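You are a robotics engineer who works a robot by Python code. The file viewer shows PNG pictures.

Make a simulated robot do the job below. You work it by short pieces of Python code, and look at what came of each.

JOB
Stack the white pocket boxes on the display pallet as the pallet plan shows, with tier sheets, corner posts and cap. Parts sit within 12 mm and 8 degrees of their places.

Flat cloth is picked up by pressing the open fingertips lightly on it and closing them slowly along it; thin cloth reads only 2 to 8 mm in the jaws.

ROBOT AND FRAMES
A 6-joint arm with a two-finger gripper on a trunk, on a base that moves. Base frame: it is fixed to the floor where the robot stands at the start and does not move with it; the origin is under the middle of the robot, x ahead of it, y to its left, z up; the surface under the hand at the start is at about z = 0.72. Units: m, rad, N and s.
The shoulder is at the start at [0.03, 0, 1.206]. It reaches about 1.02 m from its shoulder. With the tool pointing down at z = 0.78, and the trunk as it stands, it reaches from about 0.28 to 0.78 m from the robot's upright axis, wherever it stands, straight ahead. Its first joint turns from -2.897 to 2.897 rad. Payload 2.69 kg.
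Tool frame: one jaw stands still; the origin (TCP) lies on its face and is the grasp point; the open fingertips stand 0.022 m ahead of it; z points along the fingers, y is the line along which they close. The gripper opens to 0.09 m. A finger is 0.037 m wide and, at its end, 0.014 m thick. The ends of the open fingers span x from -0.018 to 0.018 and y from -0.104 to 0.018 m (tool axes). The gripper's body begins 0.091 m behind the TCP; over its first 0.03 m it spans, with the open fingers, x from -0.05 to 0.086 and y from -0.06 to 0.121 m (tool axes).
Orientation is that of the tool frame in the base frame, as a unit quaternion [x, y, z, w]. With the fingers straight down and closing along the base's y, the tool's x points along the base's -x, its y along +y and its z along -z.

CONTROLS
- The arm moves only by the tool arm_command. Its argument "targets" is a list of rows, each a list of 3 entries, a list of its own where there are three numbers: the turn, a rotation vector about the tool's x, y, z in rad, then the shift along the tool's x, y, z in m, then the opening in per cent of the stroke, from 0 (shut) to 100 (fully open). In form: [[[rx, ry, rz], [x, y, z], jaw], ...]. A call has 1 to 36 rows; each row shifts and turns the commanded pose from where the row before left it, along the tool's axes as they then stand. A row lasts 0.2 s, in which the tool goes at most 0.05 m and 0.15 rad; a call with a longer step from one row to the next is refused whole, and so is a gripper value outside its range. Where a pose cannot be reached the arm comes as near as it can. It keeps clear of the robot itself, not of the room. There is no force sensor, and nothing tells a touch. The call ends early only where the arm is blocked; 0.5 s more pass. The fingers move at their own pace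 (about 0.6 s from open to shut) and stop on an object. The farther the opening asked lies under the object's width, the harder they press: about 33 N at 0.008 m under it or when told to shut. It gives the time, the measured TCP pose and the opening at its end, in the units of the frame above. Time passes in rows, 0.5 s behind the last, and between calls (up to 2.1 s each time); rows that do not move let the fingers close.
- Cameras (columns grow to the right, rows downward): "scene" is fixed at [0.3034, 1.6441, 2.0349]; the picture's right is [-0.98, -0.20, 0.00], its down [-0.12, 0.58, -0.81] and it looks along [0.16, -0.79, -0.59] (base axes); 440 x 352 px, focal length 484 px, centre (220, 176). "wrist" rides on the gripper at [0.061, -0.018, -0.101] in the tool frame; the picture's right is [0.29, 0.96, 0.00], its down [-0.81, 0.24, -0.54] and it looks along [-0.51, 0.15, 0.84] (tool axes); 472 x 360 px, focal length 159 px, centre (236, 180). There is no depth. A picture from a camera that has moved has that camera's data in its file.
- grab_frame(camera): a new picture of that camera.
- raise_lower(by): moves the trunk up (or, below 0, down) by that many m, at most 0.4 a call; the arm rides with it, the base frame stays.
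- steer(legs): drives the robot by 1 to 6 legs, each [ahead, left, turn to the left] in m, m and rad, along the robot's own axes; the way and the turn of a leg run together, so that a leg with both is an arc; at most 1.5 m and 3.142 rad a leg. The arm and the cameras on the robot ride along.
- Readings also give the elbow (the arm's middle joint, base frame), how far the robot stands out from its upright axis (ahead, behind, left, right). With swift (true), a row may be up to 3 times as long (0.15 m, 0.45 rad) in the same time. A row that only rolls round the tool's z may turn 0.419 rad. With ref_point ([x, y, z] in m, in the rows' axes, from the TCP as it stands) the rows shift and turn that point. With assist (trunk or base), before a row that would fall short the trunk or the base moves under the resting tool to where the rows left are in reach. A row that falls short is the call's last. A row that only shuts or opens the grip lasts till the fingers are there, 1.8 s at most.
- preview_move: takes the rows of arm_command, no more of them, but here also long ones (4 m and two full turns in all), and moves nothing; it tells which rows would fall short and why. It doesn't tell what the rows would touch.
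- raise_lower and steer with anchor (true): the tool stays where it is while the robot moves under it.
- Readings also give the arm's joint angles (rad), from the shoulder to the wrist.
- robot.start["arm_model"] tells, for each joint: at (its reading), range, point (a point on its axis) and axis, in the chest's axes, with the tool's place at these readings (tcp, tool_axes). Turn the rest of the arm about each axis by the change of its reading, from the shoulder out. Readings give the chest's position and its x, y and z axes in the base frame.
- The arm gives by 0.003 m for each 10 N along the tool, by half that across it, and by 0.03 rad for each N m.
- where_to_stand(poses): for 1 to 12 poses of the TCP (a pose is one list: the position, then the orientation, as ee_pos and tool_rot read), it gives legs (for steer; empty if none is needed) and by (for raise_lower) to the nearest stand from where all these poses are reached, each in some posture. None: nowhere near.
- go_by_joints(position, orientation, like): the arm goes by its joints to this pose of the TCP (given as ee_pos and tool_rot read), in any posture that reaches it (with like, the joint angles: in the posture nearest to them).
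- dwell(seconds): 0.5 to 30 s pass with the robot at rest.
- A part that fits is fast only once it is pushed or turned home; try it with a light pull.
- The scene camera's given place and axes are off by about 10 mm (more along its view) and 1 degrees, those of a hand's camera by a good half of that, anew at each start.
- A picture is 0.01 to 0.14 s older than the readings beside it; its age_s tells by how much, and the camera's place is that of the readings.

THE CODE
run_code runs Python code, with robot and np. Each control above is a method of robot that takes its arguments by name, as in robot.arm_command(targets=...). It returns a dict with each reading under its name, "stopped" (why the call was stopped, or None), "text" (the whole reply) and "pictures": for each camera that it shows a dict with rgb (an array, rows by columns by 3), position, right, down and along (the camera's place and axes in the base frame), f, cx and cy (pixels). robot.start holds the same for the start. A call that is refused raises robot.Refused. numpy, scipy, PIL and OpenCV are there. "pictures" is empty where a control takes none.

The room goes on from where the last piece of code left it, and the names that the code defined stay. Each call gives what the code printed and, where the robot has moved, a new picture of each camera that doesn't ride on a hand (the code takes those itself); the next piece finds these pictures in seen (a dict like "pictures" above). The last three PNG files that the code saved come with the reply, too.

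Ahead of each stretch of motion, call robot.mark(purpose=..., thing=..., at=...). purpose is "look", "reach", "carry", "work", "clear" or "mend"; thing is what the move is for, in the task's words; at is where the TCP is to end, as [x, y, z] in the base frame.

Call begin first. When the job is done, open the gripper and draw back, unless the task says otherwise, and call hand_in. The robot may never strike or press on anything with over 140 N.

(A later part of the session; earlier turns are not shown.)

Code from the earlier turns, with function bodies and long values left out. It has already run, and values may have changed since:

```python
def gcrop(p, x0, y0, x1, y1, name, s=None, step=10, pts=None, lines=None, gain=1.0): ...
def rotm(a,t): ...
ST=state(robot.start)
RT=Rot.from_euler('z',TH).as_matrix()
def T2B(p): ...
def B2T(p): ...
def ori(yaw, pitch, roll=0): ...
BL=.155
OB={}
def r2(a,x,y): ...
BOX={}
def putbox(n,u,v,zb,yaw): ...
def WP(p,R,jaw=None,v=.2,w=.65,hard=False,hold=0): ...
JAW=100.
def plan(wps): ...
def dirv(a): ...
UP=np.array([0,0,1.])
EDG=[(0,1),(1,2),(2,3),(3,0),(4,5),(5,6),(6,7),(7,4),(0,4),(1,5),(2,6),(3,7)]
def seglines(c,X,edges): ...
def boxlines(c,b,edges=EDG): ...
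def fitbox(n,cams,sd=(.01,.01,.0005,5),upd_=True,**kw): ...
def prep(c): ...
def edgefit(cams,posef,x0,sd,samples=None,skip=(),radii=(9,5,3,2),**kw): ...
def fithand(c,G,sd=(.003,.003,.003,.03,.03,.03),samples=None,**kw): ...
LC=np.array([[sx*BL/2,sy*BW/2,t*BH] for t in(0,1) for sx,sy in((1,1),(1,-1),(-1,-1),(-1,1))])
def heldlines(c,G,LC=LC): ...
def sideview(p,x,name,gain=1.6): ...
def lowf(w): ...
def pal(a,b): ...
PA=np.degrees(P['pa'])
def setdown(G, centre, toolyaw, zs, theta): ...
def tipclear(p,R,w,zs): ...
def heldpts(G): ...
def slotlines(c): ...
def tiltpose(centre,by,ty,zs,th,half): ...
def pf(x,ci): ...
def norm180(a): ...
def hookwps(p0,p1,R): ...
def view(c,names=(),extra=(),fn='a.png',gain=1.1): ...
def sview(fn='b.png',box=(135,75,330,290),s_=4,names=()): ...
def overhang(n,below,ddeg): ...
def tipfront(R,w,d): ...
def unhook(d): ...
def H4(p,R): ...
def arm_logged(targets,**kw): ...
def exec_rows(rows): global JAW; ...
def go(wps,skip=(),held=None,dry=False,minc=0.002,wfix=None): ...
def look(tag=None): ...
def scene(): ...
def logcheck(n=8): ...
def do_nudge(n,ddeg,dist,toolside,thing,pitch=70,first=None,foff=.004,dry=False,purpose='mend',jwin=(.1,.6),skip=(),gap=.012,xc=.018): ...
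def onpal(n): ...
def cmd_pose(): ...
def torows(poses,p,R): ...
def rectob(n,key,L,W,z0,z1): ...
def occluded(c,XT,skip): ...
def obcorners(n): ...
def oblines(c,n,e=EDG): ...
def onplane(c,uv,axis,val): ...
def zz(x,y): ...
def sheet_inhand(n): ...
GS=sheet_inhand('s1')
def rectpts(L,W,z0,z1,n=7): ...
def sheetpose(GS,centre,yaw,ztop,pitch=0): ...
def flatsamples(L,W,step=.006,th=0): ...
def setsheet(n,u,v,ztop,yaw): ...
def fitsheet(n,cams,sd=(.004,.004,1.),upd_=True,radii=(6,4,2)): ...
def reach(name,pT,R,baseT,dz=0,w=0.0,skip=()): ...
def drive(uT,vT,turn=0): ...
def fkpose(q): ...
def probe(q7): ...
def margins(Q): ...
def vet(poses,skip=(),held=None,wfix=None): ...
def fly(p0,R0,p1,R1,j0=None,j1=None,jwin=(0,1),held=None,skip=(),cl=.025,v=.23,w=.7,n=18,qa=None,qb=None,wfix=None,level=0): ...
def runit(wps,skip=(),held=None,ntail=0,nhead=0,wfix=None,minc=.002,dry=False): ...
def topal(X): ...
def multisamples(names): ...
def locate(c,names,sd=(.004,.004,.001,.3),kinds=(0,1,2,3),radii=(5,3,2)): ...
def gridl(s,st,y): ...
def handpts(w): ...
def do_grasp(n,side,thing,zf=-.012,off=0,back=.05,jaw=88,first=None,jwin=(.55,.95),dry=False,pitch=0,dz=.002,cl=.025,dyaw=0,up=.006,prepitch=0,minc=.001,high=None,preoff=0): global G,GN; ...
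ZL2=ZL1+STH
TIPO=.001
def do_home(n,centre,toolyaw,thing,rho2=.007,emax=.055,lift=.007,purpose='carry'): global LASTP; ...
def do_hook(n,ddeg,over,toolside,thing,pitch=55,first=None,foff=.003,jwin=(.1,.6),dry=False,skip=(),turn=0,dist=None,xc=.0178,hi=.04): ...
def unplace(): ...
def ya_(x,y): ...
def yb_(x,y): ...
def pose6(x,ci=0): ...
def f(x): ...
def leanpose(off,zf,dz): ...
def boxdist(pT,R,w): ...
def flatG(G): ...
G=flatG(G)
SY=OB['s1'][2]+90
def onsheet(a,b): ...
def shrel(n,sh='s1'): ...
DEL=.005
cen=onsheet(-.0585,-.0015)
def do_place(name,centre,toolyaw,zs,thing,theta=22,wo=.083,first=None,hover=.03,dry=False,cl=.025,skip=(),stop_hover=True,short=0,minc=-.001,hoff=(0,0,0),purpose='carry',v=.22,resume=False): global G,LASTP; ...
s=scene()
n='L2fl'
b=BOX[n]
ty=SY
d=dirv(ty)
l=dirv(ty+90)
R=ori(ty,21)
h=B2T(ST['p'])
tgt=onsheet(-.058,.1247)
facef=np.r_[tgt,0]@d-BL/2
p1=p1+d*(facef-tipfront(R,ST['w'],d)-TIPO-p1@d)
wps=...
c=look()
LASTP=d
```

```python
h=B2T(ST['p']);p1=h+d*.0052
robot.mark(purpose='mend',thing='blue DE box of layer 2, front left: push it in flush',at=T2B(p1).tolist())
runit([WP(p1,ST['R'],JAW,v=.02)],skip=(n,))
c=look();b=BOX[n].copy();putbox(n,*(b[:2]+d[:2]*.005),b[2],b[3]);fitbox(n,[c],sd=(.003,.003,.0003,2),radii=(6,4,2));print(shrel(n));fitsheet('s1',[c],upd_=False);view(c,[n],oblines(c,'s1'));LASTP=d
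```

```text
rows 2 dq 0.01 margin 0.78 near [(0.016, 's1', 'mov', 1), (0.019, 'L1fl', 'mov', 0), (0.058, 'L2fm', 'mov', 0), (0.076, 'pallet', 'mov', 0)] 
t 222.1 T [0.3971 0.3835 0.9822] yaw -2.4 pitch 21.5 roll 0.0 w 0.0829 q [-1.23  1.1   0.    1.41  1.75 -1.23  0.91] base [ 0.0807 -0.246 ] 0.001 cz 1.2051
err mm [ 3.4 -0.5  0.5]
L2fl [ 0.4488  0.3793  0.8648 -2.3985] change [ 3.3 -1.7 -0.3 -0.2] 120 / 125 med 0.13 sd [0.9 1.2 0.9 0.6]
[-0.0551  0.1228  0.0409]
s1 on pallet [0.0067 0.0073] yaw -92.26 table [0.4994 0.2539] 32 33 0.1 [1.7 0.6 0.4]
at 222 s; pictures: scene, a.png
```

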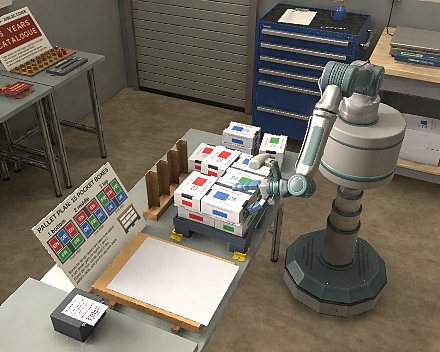

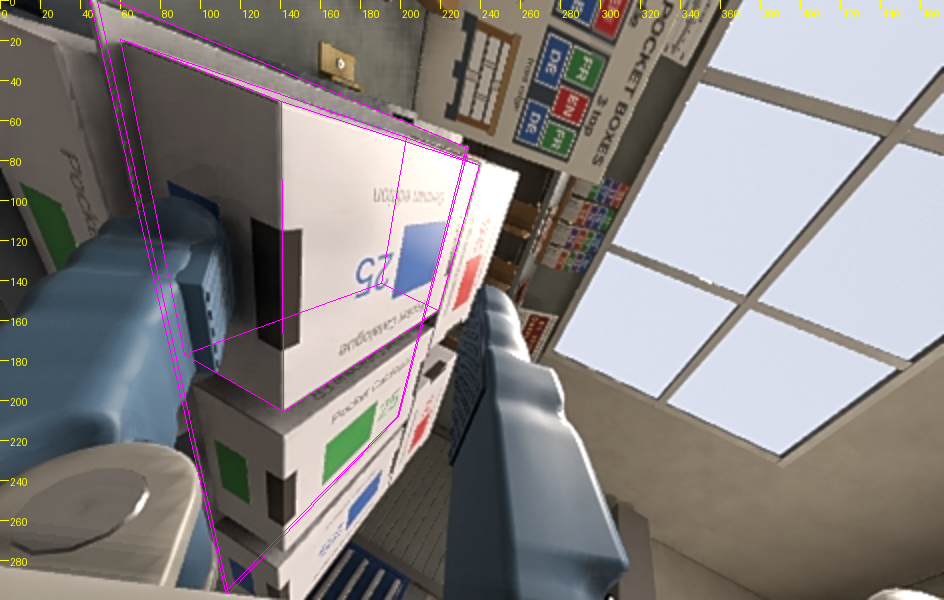

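```python
A=(0.08,0.166)
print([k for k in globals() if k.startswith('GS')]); print(GS)
pb=np.r_[onsheet(.136+.03,.160),ZL2+.006]
for yaw,pt in((-92,55),(-92,70),(-92,80),(88,75),(88,88)):
    reach('back %d %d'%(yaw,pt),pb,ori(yaw,pt),A)
pl=np.r_[onsheet(0,.186+.03),ZL2+.004]
for pt in(30,45,60,75): reach('left %d'%pt,pl,ori(0,pt),A)
reach('s2 pick',[.316,.686,.78],ori(0,0),A,w=.02)
reach('s2 put',np.r_[pal(0,.21),.926],ori(-90,0),A,w=.02)
reach('s2 put from right',np.r_[pal(0,-.21),.926],ori(90,0),A,w=.02)
print(lowf(0.0).round(4)); print(lowf(0.02).round(4))
```

```text
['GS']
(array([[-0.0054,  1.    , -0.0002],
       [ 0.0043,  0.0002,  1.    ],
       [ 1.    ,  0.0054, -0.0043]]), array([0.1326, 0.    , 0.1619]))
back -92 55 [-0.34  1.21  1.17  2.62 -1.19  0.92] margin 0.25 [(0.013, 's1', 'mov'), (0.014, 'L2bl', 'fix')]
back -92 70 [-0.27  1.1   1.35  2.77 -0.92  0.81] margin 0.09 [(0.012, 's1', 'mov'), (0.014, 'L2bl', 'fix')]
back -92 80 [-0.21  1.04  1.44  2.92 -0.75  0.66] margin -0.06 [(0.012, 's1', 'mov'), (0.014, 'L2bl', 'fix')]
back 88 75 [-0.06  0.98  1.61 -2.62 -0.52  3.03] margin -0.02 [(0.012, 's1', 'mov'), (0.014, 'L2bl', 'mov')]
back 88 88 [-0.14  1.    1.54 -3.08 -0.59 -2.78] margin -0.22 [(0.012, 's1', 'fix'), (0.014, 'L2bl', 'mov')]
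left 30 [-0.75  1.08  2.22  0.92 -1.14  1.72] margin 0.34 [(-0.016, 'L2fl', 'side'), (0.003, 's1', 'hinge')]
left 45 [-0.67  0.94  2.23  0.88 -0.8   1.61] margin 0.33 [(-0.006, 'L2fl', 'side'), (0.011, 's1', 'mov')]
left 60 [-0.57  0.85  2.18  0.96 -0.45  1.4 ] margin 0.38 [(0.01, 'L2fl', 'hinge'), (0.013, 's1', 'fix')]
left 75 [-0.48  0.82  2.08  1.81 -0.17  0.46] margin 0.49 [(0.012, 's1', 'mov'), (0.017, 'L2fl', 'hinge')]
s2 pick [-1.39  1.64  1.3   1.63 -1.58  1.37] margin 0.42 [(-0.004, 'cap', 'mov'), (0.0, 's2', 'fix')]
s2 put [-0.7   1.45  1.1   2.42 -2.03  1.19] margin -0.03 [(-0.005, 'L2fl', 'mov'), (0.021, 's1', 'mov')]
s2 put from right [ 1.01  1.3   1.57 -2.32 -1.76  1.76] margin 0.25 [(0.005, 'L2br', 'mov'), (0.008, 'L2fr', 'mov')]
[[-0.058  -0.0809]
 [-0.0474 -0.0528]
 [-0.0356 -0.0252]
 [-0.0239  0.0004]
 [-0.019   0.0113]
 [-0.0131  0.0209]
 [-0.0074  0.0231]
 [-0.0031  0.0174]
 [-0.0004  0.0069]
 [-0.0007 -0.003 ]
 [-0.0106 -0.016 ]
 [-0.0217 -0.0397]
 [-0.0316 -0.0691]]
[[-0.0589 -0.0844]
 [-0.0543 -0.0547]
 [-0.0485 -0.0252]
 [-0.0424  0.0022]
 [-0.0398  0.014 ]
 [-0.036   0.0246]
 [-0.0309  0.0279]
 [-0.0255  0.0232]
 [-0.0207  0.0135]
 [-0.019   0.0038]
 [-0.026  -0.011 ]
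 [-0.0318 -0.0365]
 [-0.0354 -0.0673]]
at 222 s; pictures: none, as the robot has not moved
```

```python
for A in((.08,.22),(.08,.26),(.08,.30),(.11,.26)):
    print(A)
    reach(' back',pb,ori(-92,55),A)
    reach(' left',pl,ori(0,70),A)
    reach(' s2 pick',[.316,.686,.78],ori(0,0),A,w=.02,skip=('cap','s2','battens'))
    reach(' s2 lift',[.30,.66,.95],ori(-20,0),A,w=.0,skip=('cap','s2','battens'))
    reach(' s2 put',np.r_[pal(0,.21),.926],ori(-90,0),A,w=.02)
    reach(' s2 put high',np.r_[pal(0,.25),.98],ori(-90,0),A,w=.02)
for k in ('table',): print(OB[k])
```

```text
(0.08, 0.22)
 back [-0.27  1.16  1.31  2.56 -1.1   0.93] margin 0.30 [(0.013, 's1', 'mov'), (0.014, 'L2bl', 'fix')]
 left [-0.41  0.8   2.22  0.91 -0.26  1.3 ] margin 0.34 [(0.012, 'L2fl', 'hinge'), (0.012, 's1', 'mov')]
 s2 pick [-1.39  1.6   1.49  1.63 -1.57  1.52] margin 0.43 [(0.019, 'table', 'mov'), (0.143, 'table2', 'cam')]
 s2 lift [-1.39  1.22  1.69  1.97 -1.66  1.37] margin 0.35 [(0.186, 'table2', 'cam'), (0.194, 'table', 'hinge')]
 s2 put [-0.64  1.38  1.31  2.4  -1.92  1.27] margin 0.09 [(-0.005, 'L2fl', 'mov'), (0.021, 's1', 'mov')]
 s2 put high [-0.68  1.31  1.26  2.41 -2.01  1.2 ] margin -0.01 [(0.044, 'L2fl', 'mov'), (0.05, 'L2bl', 'mov')]
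(0.08, 0.26)
 back [-0.21  1.12  1.4   2.52 -1.04  0.93] margin 0.35 [(0.013, 's1', 'mov'), (0.014, 'L2bl', 'fix')]
 left [-0.33  0.79  2.29  0.67 -0.3   1.46] margin 0.28 [(0.012, 'L2fl', 'hinge'), (0.012, 's1', 'mov')]
 s2 pick [-1.4   1.6   1.6   1.64 -1.57  1.63] margin 0.44 [(0.019, 'table', 'mov'), (0.143, 'table2', 'cam')]
 s2 lift [-1.39  1.2   1.82  1.98 -1.62  1.46] margin 0.39 [(0.186, 'table2', 'cam'), (0.194, 'table', 'hinge')]
 s2 put [-0.6   1.34  1.43  2.38 -1.84  1.32] margin 0.17 [(-0.005, 'L2fl', 'mov'), (0.021, 's1', 'mov')]
 s2 put high [-0.64  1.26  1.4   2.4  -1.93  1.25] margin 0.07 [(0.044, 'L2fl', 'mov'), (0.05, 'L2bl', 'mov')]
(0.08, 0.3)
 back [-0.16  1.09  1.47  2.47 -0.98  0.93] margin 0.39 [(0.013, 's1', 'mov'), (0.014, 'L2bl', 'fix')]
 left [-0.23  0.78  2.34  0.49 -0.33  1.56] margin 0.22 [(0.012, 'L2fl', 'hinge'), (0.012, 's1', 'mov')]
 s2 pick [-1.41  1.6   1.71  1.65 -1.56  1.74] margin 0.45 [(0.019, 'table', 'mov'), (0.141, 'self', 'wrist')]
 s2 lift [-1.4   1.18  1.94  1.99 -1.58  1.55] margin 0.43 [(0.174, 'self', 'side'), (0.186, 'table2', 'cam')]
 s2 put [-0.55  1.31  1.54  2.34 -1.77  1.36] margin 0.23 [(-0.005, 'L2fl', 'mov'), (0.021, 's1', 'mov')]
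 s2 put high [-0.6   1.22  1.53  2.37 -1.86  1.3 ] margin 0.15 [(0.044, 'L2fl', 'mov'), (0.05, 'L2bl', 'mov')]
(0.11, 0.26)
 back [-0.24  1.08  1.51  2.5  -0.99  0.99] margin 0.36 [(0.013, 's1', 'mov'), (0.014, 'L2bl', 'fix')]
 left [-0.37  0.78  2.36  0.61 -0.34  1.57] margin 0.21 [(0.012, 'L2fl', 'hinge'), (0.012, 's1', 'mov')]
 s2 pick [-1.47  1.6   1.6   1.71 -1.56  1.62] margin 0.44 [(0.019, 'table', 'mov'), (0.143, 'table2', 'cam')]
 s2 lift [-1.46  1.2   1.81  2.04 -1.63  1.46] margin 0.38 [(0.186, 'table2', 'cam'), (0.194, 'table', 'hinge')]
 s2 put [-0.64  1.32  1.51  2.43 -1.81  1.36] margin 0.20 [(-0.005, 'L2fl', 'mov'), (0.021, 's1', 'mov')]
 s2 put high [-0.68  1.23  1.48  2.45 -1.91  1.3 ] margin 0.10 [(0.044, 'L2fl', 'mov'), (0.05, 'L2bl', 'mov')]
(array([0.64  , 0.25  , 0.6987]), array([0.321, 0.575, 0.02 ]), 0)
at 222 s; pictures: none, as the robot has not moved
```

```python
h=B2T(ST['p']);d=dirv(SY)
p1=h-d*.025+UP*.075
robot.mark(purpose='clear',thing='blue DE box of layer 2',at=T2B(p1).tolist())
runit([WP(h-d*.018+UP*.012,ST['R'],JAW,v=.12),WP(p1,ST['R'],JAW,v=.22)],skip=('L2fl',))
robot.mark(purpose='mend',thing='tier sheet 1: drive to where its turned corner is in reach',at=T2B(p1+[0,.526,0]).tolist())
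drive(.08,.28)
c=look();s=scene()
view(c,['L2fl','L2fm','L2bl'],oblines(c,'s1')+oblines(c,'s2')+oblines(c,'cap'))
gcrop(c,0,0,472,360,'a.png',2,step=20,lines=oblines(c,'s1')+oblines(c,'s2')+oblines(c,'cap')+sum([boxlines(c,BOX[n]) for n in('L2fl','L2bl','L1fl')],[]))
```

```text
rows 4 dq 0.06 margin 0.74 near [(0.023, 's1', 'mov', 0), (0.025, 'L1fl', 'mov', 0), (0.057, 'L2fm', 'mov', 0), (0.081, 'pallet', 'mov', 0)] 
t 223.3 T [0.3719 0.3846 1.0562] yaw -2.3 pitch 21.1 roll -0.0 w 0.0822 q [-1.27  0.97  0.    1.47  1.8  -1.28  0.83] base [ 0.0808 -0.2459] 0.001 cz 1.2051
err mm [ 0.8  0.7 -0.9]
t 226.7 T [0.3736 0.9091 1.0566] yaw -2.7 pitch 21.1 roll -0.1 w 0.0822 q [-1.27  0.97  0.    1.47  1.8  -1.28  0.83] base [0.0827 0.2787] -0.003 cz 1.2061
at 227 s; pictures: scene, a.png
```

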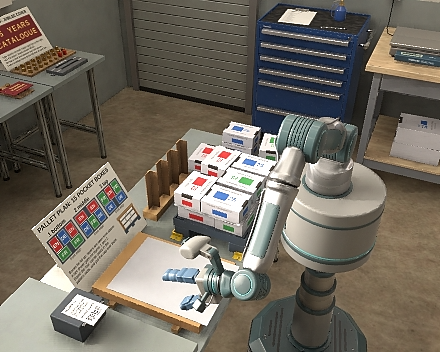

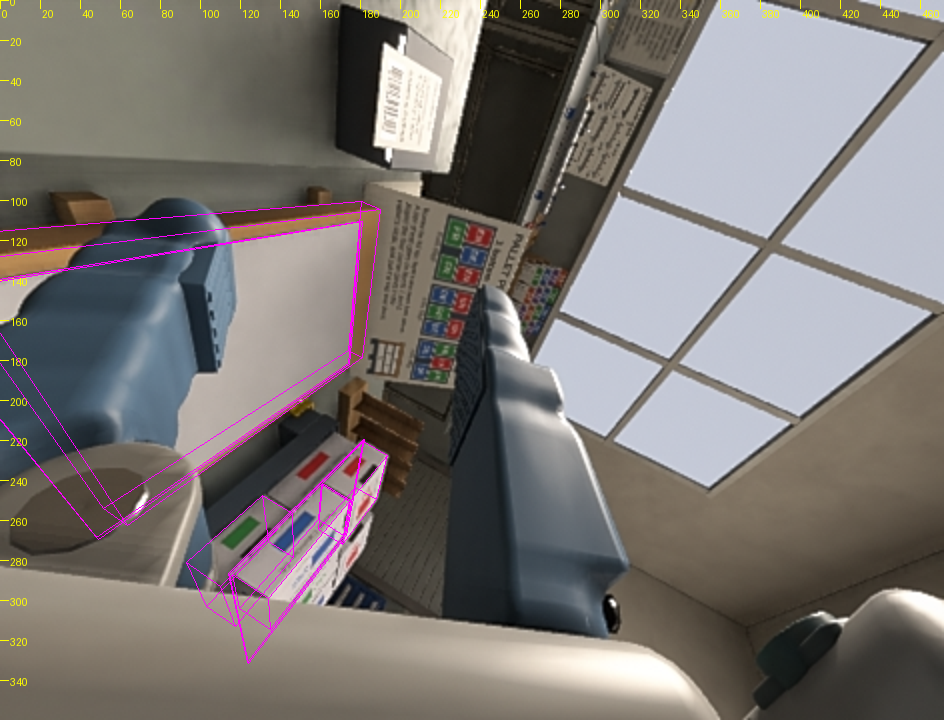

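```python
Rb=RT@rotm(dirv(90),np.radians(4))@RT.T@ori(-91,55)
pb=np.r_[onsheet(.136+.0165+.012,.163),ZL2+.005]
robot.mark(purpose='mend',thing='tier sheet 1: push its turned corner back',at=T2B(pb-[.026,0,0]).tolist())
wps=fly(B2T(ST['p']),ST['R'],pb+[.008,.03,.04],Rb,JAW,0,(.1,.6))+[WP(pb,Rb,0,v=.1)]
runit(wps)
c=look()
x=locate(c,['L1bl'])
fitsheet('s1',[c],upd_=False)
for n in('L1bl','L2bl'): fitbox(n,[c],sd=(.003,.003,.0003,2),upd_=False,radii=(5,3,2))
view(c,['L1bl','L2bl'],oblines(c,'s1')+slotlines(c))
```

```text
fly viol 0.000; rows 17 dq 0.09 margin 0.29 near [(0.011, 's1', 'mov', 15), (0.012, 'L2bl', 'mov', 16), (0.022, 'L1bl', 'mov', 16), (0.042, 'pallet', 'mov', 16)] 
t 231.2 T [0.6708 0.4105 0.8683] yaw -96.7 pitch 54.6 roll -7.0 w 0.0 q [-0.19  1.12  0.    1.41  2.54 -1.05  0.85] base [0.0827 0.2785] -0.003 cz 1.2051
err mm [ 0.9  0.4 -1.8]
scene seen shifted by mm [ 0.8  0.6 -0.2] yaw -0.03 55 56 0.09 sd [5.5 2.8 2.7 0.6]
s1 on pallet [0.0093 0.0003] yaw -92.14 table [0.502  0.2469] 51 52 0.1 [1.6 1.3 0.8]
L1bl [0.5523 0.3718 0.805  0.2008] change [ 1.   0.8 -0.   0. ] 55 / 55 med 0.09 sd [3.7 0.7 0.9 0.7]
L2bl [ 0.5826  0.3536  0.864  88.3316] change [-0.3 -0.3 -0.8  0.1] 99 / 99 med 0.12 sd [1.  0.8 0.7 0.7]
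at 231 s; pictures: scene, a.png
```

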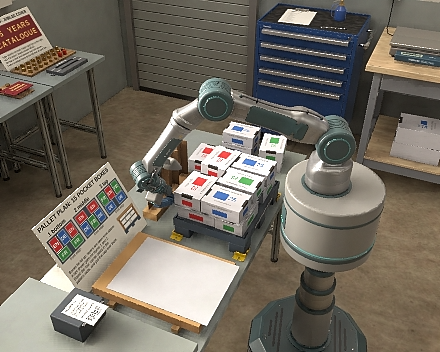

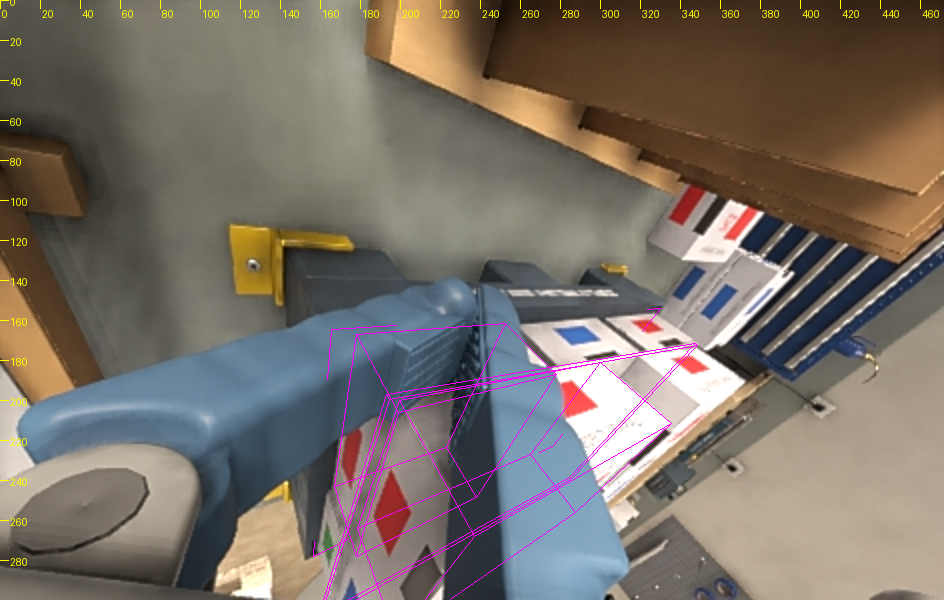

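```python
gcrop(c,150,150,370,300,'a.png',5,step=20,gain=1.0)
gcrop(c,150,150,370,300,'b.png',5,step=20,lines=oblines(c,'s1',EDG[4:8]),gain=1.0)
print(B2T(c['position']),topal(c['position']))
```

```text
[0.7347 0.4823 0.9402] [0.2438 0.2338]
at 231 s; pictures: a.png, b.png
```

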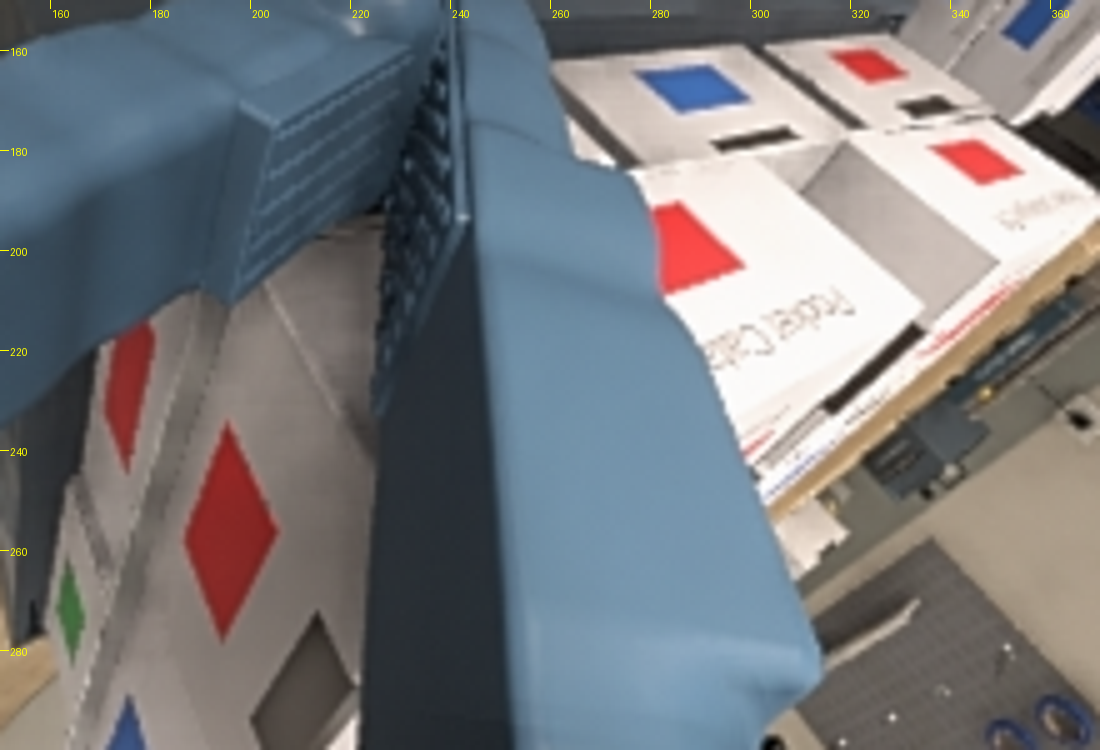

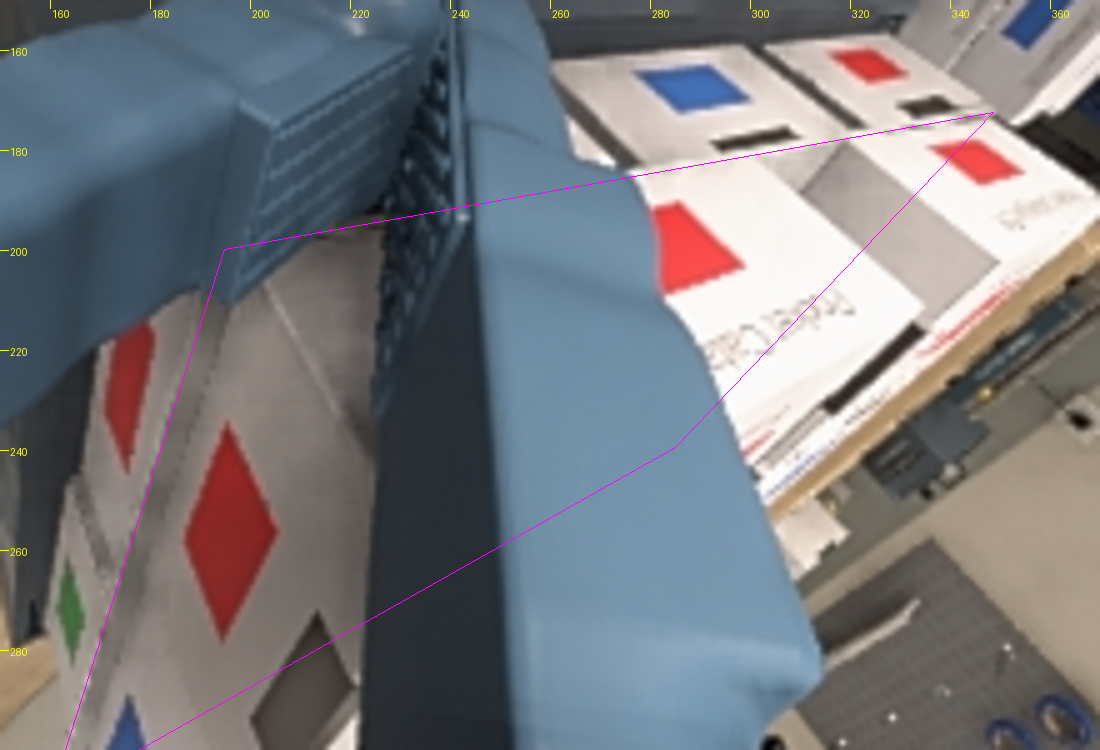

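```python
h=B2T(ST['p']);p1=np.r_[pal(.1522,.159),h[2]+.001];print(p1-h)
robot.mark(purpose='mend',thing='tier sheet 1: push its turned corner back',at=T2B(p1).tolist())
runit([WP(h+(p1-h)*.35,ST['R'],0,v=.05),WP(p1,ST['R'],0,v=.025)],skip=('s1','L2bl','L1bl'))
c=look();s=scene();print(topal(ST['p']))
OB0={k:OB[k] for k in OB};BOX0={k:BOX[k].copy() for k in BOX}
L2N=['L2bl','L2br','L2fl','L2fm','L2fr']
def movelayer(du,dv,dy,names=L2N,sh='s1'):
    cc,hh,a=OB[sh];c0=cc[:2].copy()
    for n in names:
        b=BOX[n];putbox(n,*(c0+r2(np.radians(dy),*(b[:2]-c0))+[du,dv]),b[2],b[3]+dy)
    setsheet(sh,cc[0]+du,cc[1]+dv,cc[2]+hh[2],a+dy)
movelayer(-.007,-.003,2.3)
for n in L2N+['L1bl','L1bm','L1fl']: fitbox(n,[c,s],sd=(.003,.003,.0003,2),upd_=False,radii=(5,3,2))
fitsheet('s1',[c],upd_=False)
gcrop(c,150,130,370,300,'a.png',5,step=20,lines=oblines(c,'s1',EDG[4:8]),gain=1.0)
gcrop(s,160,135,290,245,'b.png',7,step=20,lines=sum([boxlines(s,BOX[n],EDG[4:8]) for n in L2N],[]))
```

```text
[-0.0268 -0.0041  0.001 ]
rows 6 dq 0.03 margin 0.33 near [(0.039, 'pallet', 'mov', 0), (0.06, 'posts', 'top', 0), (0.076, 'sign1', 'cam', 0), (0.082, 'L2fl', 'side', 5)] 
t 232.7 T [0.6482 0.408  0.8712] yaw -96.3 pitch 55.0 roll -6.4 w 0.0 q [-0.2   1.07  0.    1.52  2.52 -1.    0.9 ] base [0.0828 0.2787] -0.003 cz 1.2057
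err mm [4.5 1.2 2.4]
[0.1567 0.1605]
L2bl [ 0.5735  0.3533  0.865  90.1776] change [ 1.6 -0.9  0.2 -0.4] 350 / 351 med 0.1 sd [0.7 0.5 0.4 0.5]
L2br [ 0.5722  0.1435  0.8653 87.7407] change [ 1.1  0.8  0.1 -0.4] 287 / 288 med 0.09 sd [0.9 2.2 0.8 0.7]
L2fl [ 0.4398  0.3762  0.8648 -0.7647] change [ 2.9  2.  -0.1 -0.7] 352 / 352 med 0.08 sd [1.3 0.9 0.8 1. ]
L2fm [ 0.4384  0.2499  0.865  -0.8509] change [ 2.2  3.8 -0.1 -0.6] 213 / 214 med 0.06 sd [1.5 2.5 1.  2. ]
L2fr [0.4328 0.126  0.8644 0.2569] change [-0.7  2.9 -0.  -0.9] 215 / 216 med 0.06 sd [1.6 2.8 0.9 2.1]
L1bl [ 0.5515  0.3708  0.8049 -0.2214] change [ 0.2 -0.2 -0.1 -0.4] 181 / 184 med 0.06 sd [1.2 0.8 0.9 1.3]
L1bm [0.5503 0.2471 0.8051 0.7027] change [0.8 1.  0.1 0.1] 112 / 118 med 0.09 sd [0.9 3.3 0.9 0.9]
L1fl [ 0.4133  0.3533  0.805  88.8816] change [-0.5 -0.7 -0.  -0.5] 321 / 323 med 0.1 sd [1.5 0.6 0.8 0.9]
s1 on pallet [0.0011 0.0035] yaw -87.97 table [0.4939 0.25  ] 47 52 0.37 [1.7 2.2 1.2]
at 233 s; pictures: scene, a.png, b.png
```

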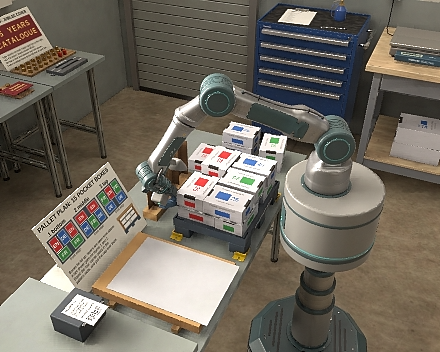

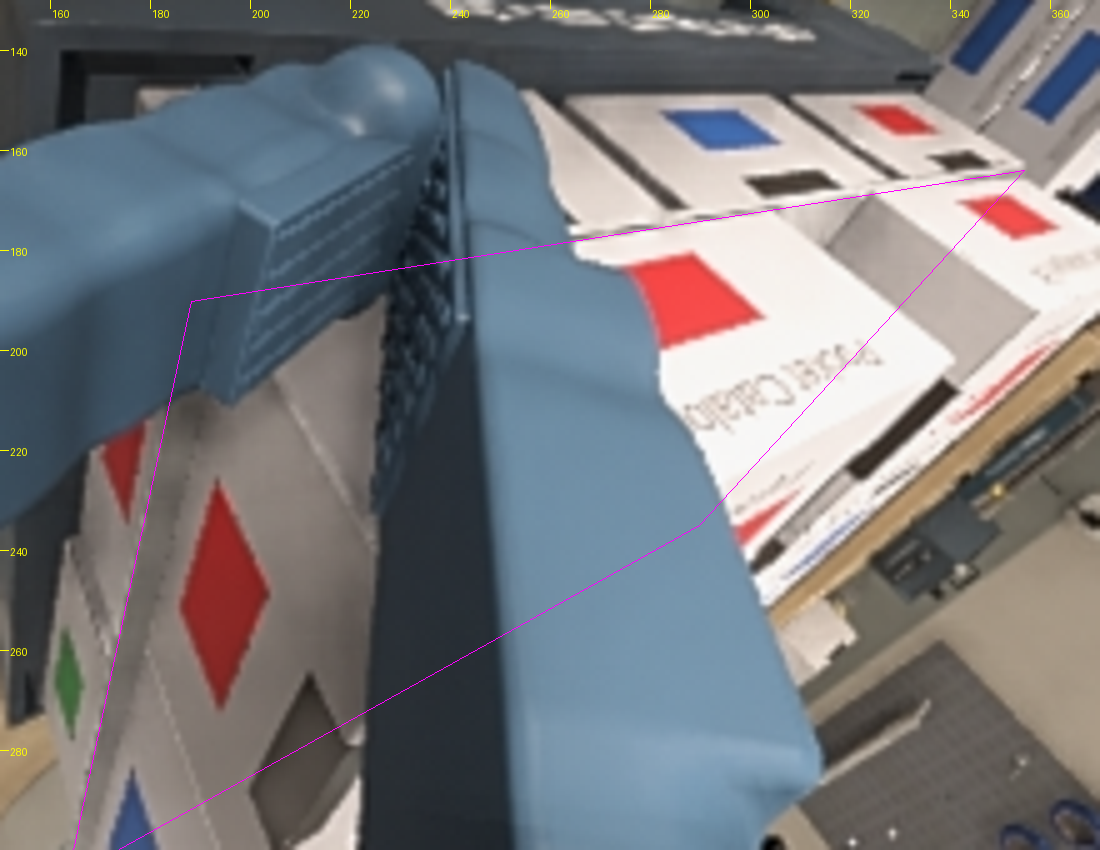

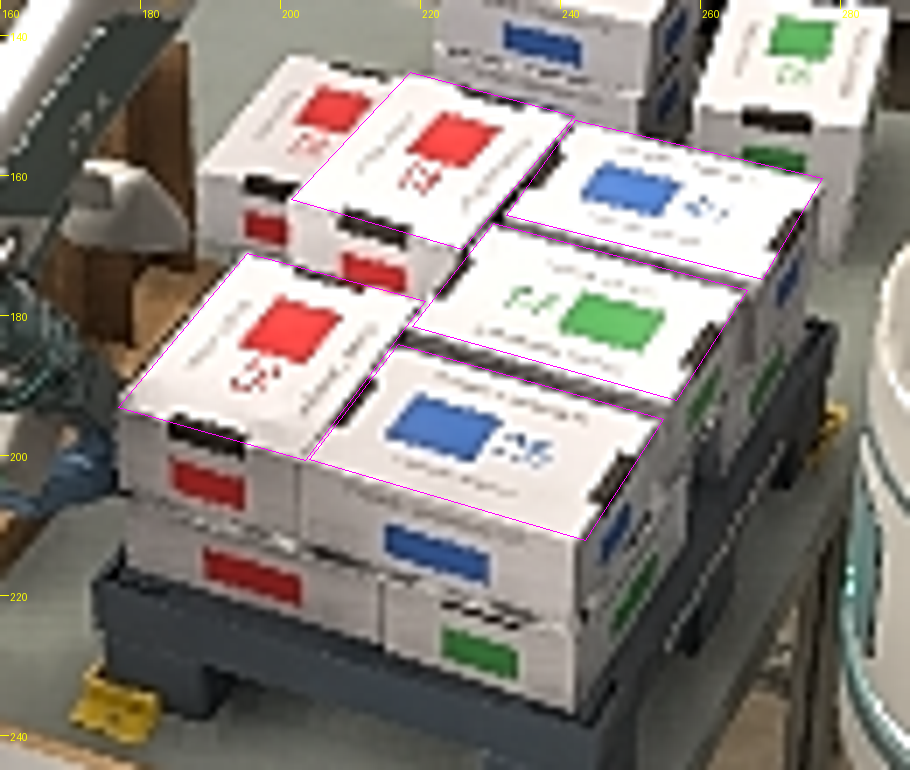

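```python
for n in L2N: fitbox(n,[c,s],sd=(.003,.003,.0002,2),radii=(5,3,2))
setsheet('s1',*pal(.001,.0063),.8651,PA-90-1.0)
Rl=RT@rotm(dirv(0),np.radians(-3))@RT.T@ori(PA,72)
pl=np.r_[pal(-.068,.1935+.0165+.012),ZL2+.005]
h=B2T(ST['p']);first=[WP(h+[.012,.008,.006],ST['R'],0,v=.1)]
robot.mark(purpose='mend',thing='tier sheet 1: push its left edge in',at=T2B(pl-[0,.019,0]).tolist())
wps=first+fly(B2T(first[-1]['p']),ST['R'],pl+[0,.014,.02],Rl,0,0,cl=.022)+[WP(pl,Rl,0,v=.08)]
runit(wps,minc=-.002)
c=look()
fitsheet('s1',[c],upd_=False)
for n in('L1fl','L1bl','L2bl','L2fl'): fitbox(n,[c],sd=(.003,.003,.0003,2),upd_=False,radii=(5,3,2))
gcrop(c,90,100,370,300,'a.png',4,step=20,lines=oblines(c,'s1',EDG[4:8])+slotlines(c),gain=1.1);print(topal(ST['p']))
```

```text
L2bl [ 0.5735  0.3533  0.865  90.1851] change [ 1.6 -0.9  0.1 -0.3] 350 / 351 med 0.1 sd [0.7 0.5 0.4 0.5]
L2br [ 0.5721  0.1433  0.8653 87.7461] change [ 1.1  0.6  0.  -0.4] 284 / 285 med 0.09 sd [0.8 2.1 0.6 0.7]
L2fl [ 0.4397  0.3762  0.8648 -0.777 ] change [ 2.9  2.  -0.  -0.7] 352 / 352 med 0.08 sd [1.3 0.8 0.6 1. ]
L2fm [ 0.4384  0.2499  0.8651 -0.8508] change [ 2.2  3.9 -0.  -0.6] 213 / 214 med 0.06 sd [1.5 2.4 0.6 2. ]
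L2fr [0.4328 0.126  0.8644 0.2569] change [-0.7  2.9 -0.  -0.9] 215 / 216 med 0.06 sd [1.6 2.7 0.6 2.1]
fly viol 0.000; rows 16 dq 0.17 margin 0.07 near [(0.006, 's1', 'mov', 0), (0.008, 'L1bl', 'mov', 0), (0.009, 'L2bl', 'fix', 0), (0.018, 'L1fl', 'mov', 15)] 
t 236.3 T [0.4215 0.4684 0.8695] yaw -9.2 pitch 71.7 roll -10.0 w 0.0 q [-0.45  0.76  0.    2.5   0.65 -0.4   1.61] base [0.0827 0.2785] -0.003 cz 1.205
err mm [-1.4  0.5 -0.6]
s1 on pallet [-0.0019  0.0092] yaw -90.67 table [0.4908 0.2557] 22 23 0.14 [2.9 1.7 1.4]
L1fl [ 0.4147  0.3539  0.805  88.9121] change [ 0.9 -0.1  0.  -0.5] 1 / 1 med 0.04 sd [6.6 9.  0.9 5.2]
L1bl [ 0.5496  0.3722  0.8051 -0.0352] change [-1.7  1.1  0.1 -0.2] 100 / 100 med 0.1 sd [2.7 0.9 0.9 0.9]
L2bl [ 0.5736  0.3537  0.8638 90.3801] change [ 0.1  0.4 -1.1  0.2] 143 / 154 med 0.2 sd [4.1 1.6 0.8 0.9]
L2fl [ 0.4402  0.3757  0.863  -0.0201] change [ 0.5 -0.6 -1.8  0.8] 54 / 54 med 0.16 sd [0.8 1.1 0.6 0.8]
[-0.0697  0.222 ]
at 236 s; pictures: scene, a.png
```

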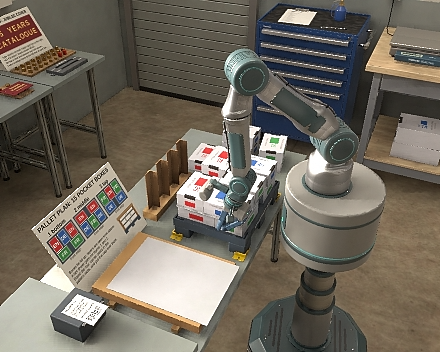

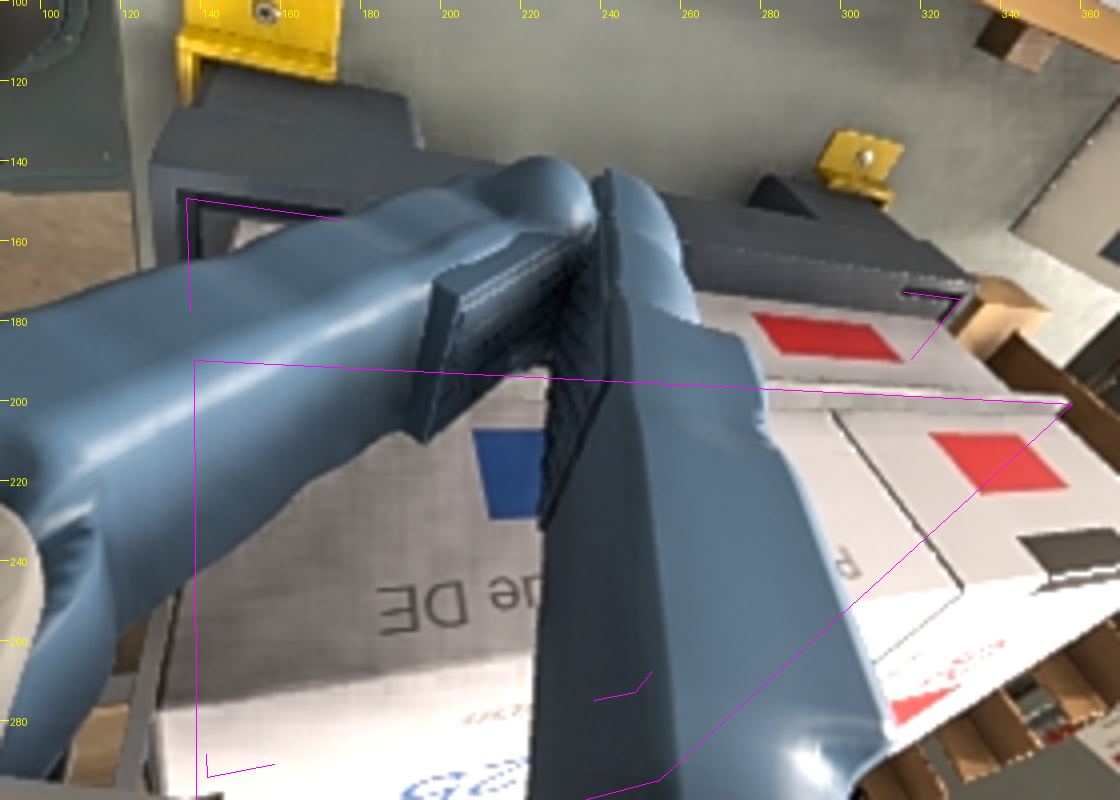

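```python
h=B2T(ST['p']);p1=np.r_[pal(-.069,.2000),h[2]];print(p1-h)
robot.mark(purpose='mend',thing='tier sheet 1: push its left edge in',at=T2B(p1).tolist())
runit([WP(h+(p1-h)*.45,ST['R'],0,v=.05),WP(p1,ST['R'],0,v=.022)],skip=('s1','L2fl','L1fl'))
c=look();s=scene();print(topal(ST['p']))
movelayer(0,-.005,.8)
for n in L2N+['L1bl','L1fl']: fitbox(n,[c,s],sd=(.003,.003,.0003,2),upd_=False,radii=(5,3,2))
fitsheet('s1',[c],upd_=False)
gcrop(c,90,100,370,300,'a.png',4,step=20,lines=oblines(c,'s1',EDG[4:8])+slotlines(c),gain=1.1)
gcrop(s,160,135,290,245,'b.png',7,step=20,lines=sum([boxlines(s,BOX[n],EDG[4:8]) for n in L2N],[]))
```

```text
[ 0.0009 -0.022   0.    ]
rows 5 dq 0.03 margin 0.04 near [(0.032, 'L1bl', 'fix', 4), (0.039, 'pallet', 'mov', 3), (0.061, 'L2bl', 'top', 2), (0.078, 'self', 'wrist', 4)] 
t 237.8 T [0.4237 0.4502 0.8716] yaw -9.0 pitch 71.8 roll -9.9 w 0.0 q [-0.39  0.75  0.    2.53  0.55 -0.43  1.65] base [0.0827 0.2787] -0.003 cz 1.2052
err mm [1.6 4.3 2.4]
[-0.0683  0.2039]
L2bl [ 0.5739  0.3503  0.8648 90.8528] change [ 1.8  0.9 -0.2 -0.1] 374 / 384 med 0.1 sd [1.9 0.8 0.5 0.6]
L2br [ 0.5744  0.1396  0.8653 88.6963] change [0.7 0.2 0.  0.2] 153 / 153 med 0.11 sd [2.7 2.7 0.9 2.3]
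L2fl [0.4376 0.3726 0.8648 0.7619] change [-0.4  2.2 -0.1  0.7] 272 / 289 med 0.16 sd [1.8 1.3 0.7 0.7]
L2fm [ 0.4389  0.245   0.865  -0.1678] change [ 0.5  0.9 -0.  -0.1] 183 / 184 med 0.09 sd [1.5 3.5 0.9 2.1]
L2fr [0.4349 0.1213 0.8644 0.7045] change [ 0.3  1.1 -0.  -0.4] 159 / 160 med 0.07 sd [1.8 3.9 0.9 2.7]
L1bl [ 0.5516  0.3713  0.8051 -0.0402] change [ 0.3  0.3  0.1 -0.2] 236 / 241 med 0.1 sd [2.1 0.8 1.1 0.8]
L1fl [ 0.4134  0.3533  0.805  87.963 ] change [-0.3 -0.7 -0.  -1.4] 214 / 224 med 0.08 sd [1.5 1.4 0.9 1.2]
s1 on pallet [0.0017 0.0035] yaw -90.21 table [0.4945 0.2501] 21 21 0.14 [7.  1.3 1.3]
at 238 s; pictures: scene, a.png, b.png
```

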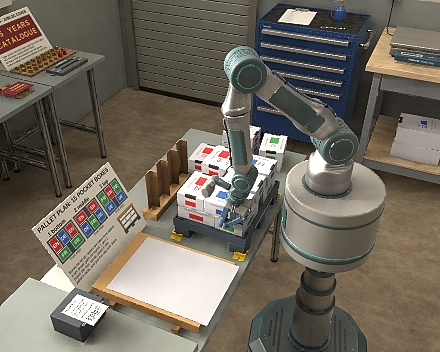

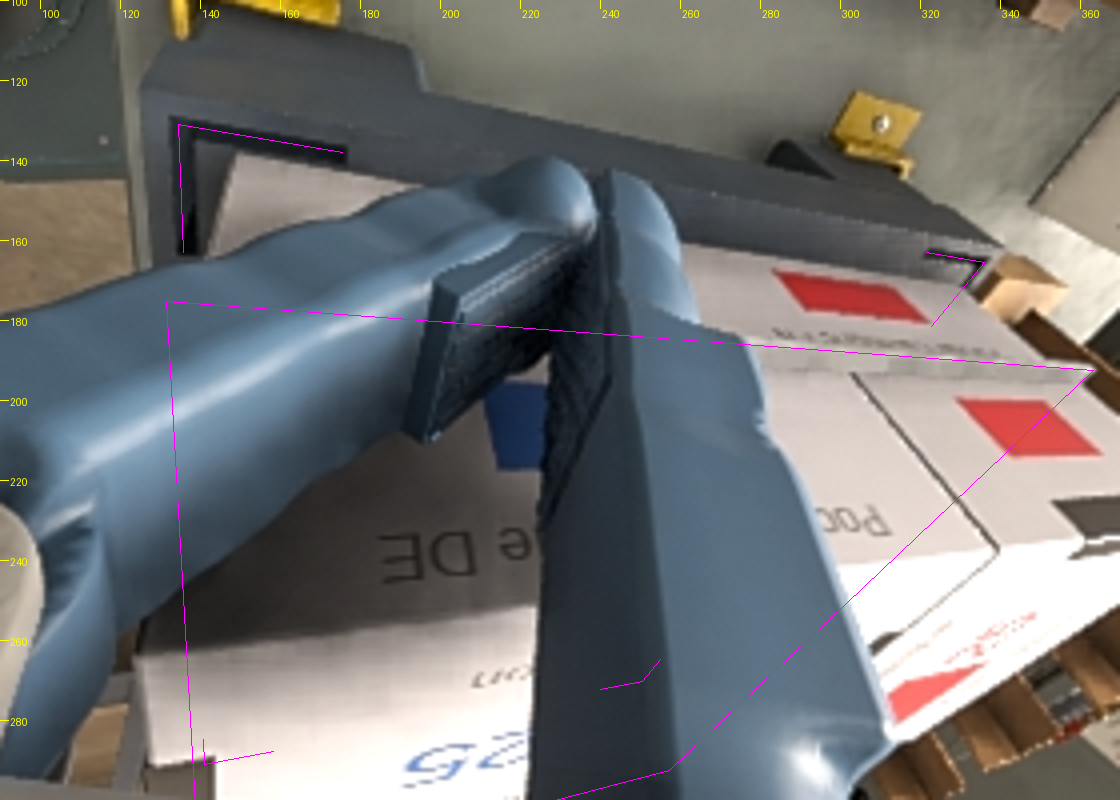

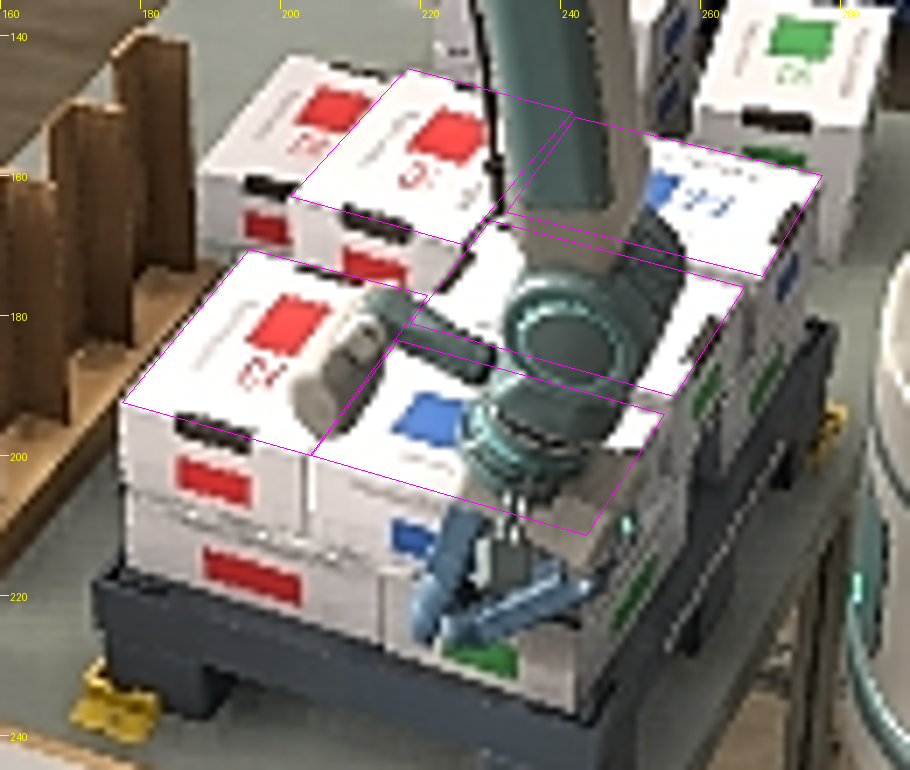

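```python
for n in L2N: fitbox(n,[c,s],sd=(.003,.003,.0002,1),radii=(5,3,2));print(onpal(n))
setsheet('s1',*pal(.0015,.0027),.8651,PA-90-.2)
setsheet('s2',.5041,.6863,.7796,.5)
h=B2T(ST['p']);first=[WP(h+[-.002,.018,.012],ST['R'],0,v=.12)]
Rg=ori(.5,0);pg=np.array([.311,.6847,.7836]);pre=pg-[.035,0,-.003]
robot.mark(purpose='reach',thing='second tier sheet',at=T2B(pg).tolist())
wps=first+fly(B2T(first[-1]['p']),ST['R'],pre,Rg,0,20,(.5,.9),cl=.025)
runit(wps,minc=-.002)
c=look()
fitsheet('s2',[c],upd_=False)
view(c,extra=oblines(c,'s2')+oblines(c,'cap'))
```

```text
L2bl [ 0.5738  0.3503  0.8648 90.8495] change [ 1.7  1.  -0.2 -0.1] 373 / 383 med 0.1 sd [1.9 0.8 0.5 0.6]
[ 0.0819  0.1032 90.3857]
L2br [ 0.5743  0.1397  0.8653 88.6709] change [0.7 0.3 0.  0.1] 155 / 155 med 0.11 sd [2.6 2.5 0.6 2. ]
[ 0.0807 -0.1075 88.2071]
L2fl [0.4375 0.3727 0.8648 0.7377] change [-0.5  2.2 -0.   0.7] 272 / 289 med 0.16 sd [1.6 1.1 0.5 0.7]
[-0.0542  0.1266  0.2739]
L2fm [ 0.4389  0.245   0.8651 -0.1319] change [ 0.5  0.9 -0.  -0.1] 183 / 184 med 0.09 sd [1.5 3.4 0.6 1.8]
[-0.0539 -0.001  -0.5957]
L2fr [0.4349 0.1214 0.8644 0.8399] change [ 0.3  1.2 -0.  -0.2] 161 / 161 med 0.07 sd [1.8 3.7 0.6 2.2]
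[-0.0589 -0.1247  0.3762]
fly viol 0.001; rows 13 dq 0.17 margin 0.05 near [(0.006, 's1', 'mov', 0), (0.009, 'L1fl', 'mov', 0), (0.014, 'L2fl', 'fix', 0), (0.021, 's2', 'fix', 12)] 
t 241.5 T [0.2771 0.684  0.7867] yaw 0.3 pitch 0.1 roll -0.1 w 0.0175 q [-1.51  1.57  0.    1.68  1.74 -1.55  1.69] base [0.0827 0.2785] -0.003 cz 1.2064
err mm [ 1.1 -0.7  0.1]
s2 on pallet [0.0149 0.4397] yaw 0.04 table [0.5041 0.6863] 0 0 9 [12. 12.  3.]
at 242 s; pictures: scene, a.png
```

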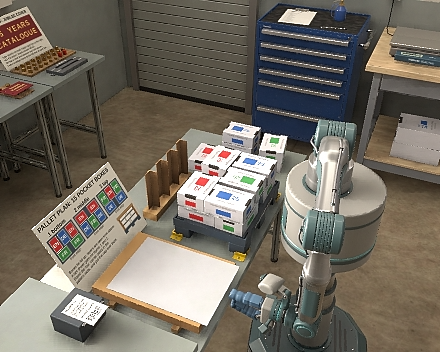

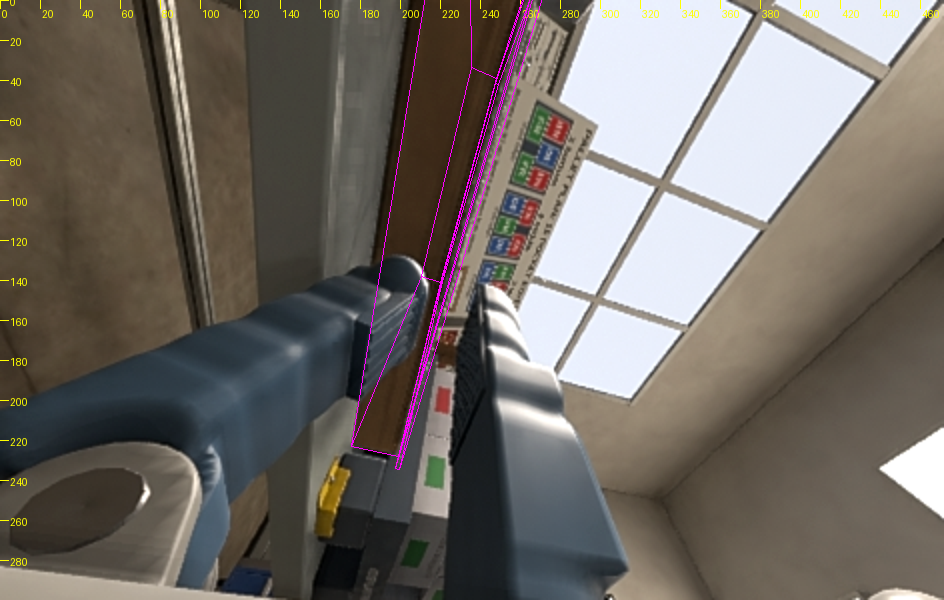

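```python
gcrop(c,165,100,265,250,'a.png',7,step=10,gain=1.4)
gcrop(c,165,100,265,250,'b.png',7,step=10,gain=1.4,lines=oblines(c,'s2')+oblines(c,'cap'))
s=scene();fitsheet('s2',[s],upd_=False,radii=(3,2));print(B2T(c['position']))
```

```text
s2 on pallet [0.0143 0.4404] yaw 0.07 table [0.5035 0.687 ] 210 210 0.04 [1.4 1.3 0.6]
[0.1722 0.741  0.7711]
at 242 s; pictures: a.png, b.png
```

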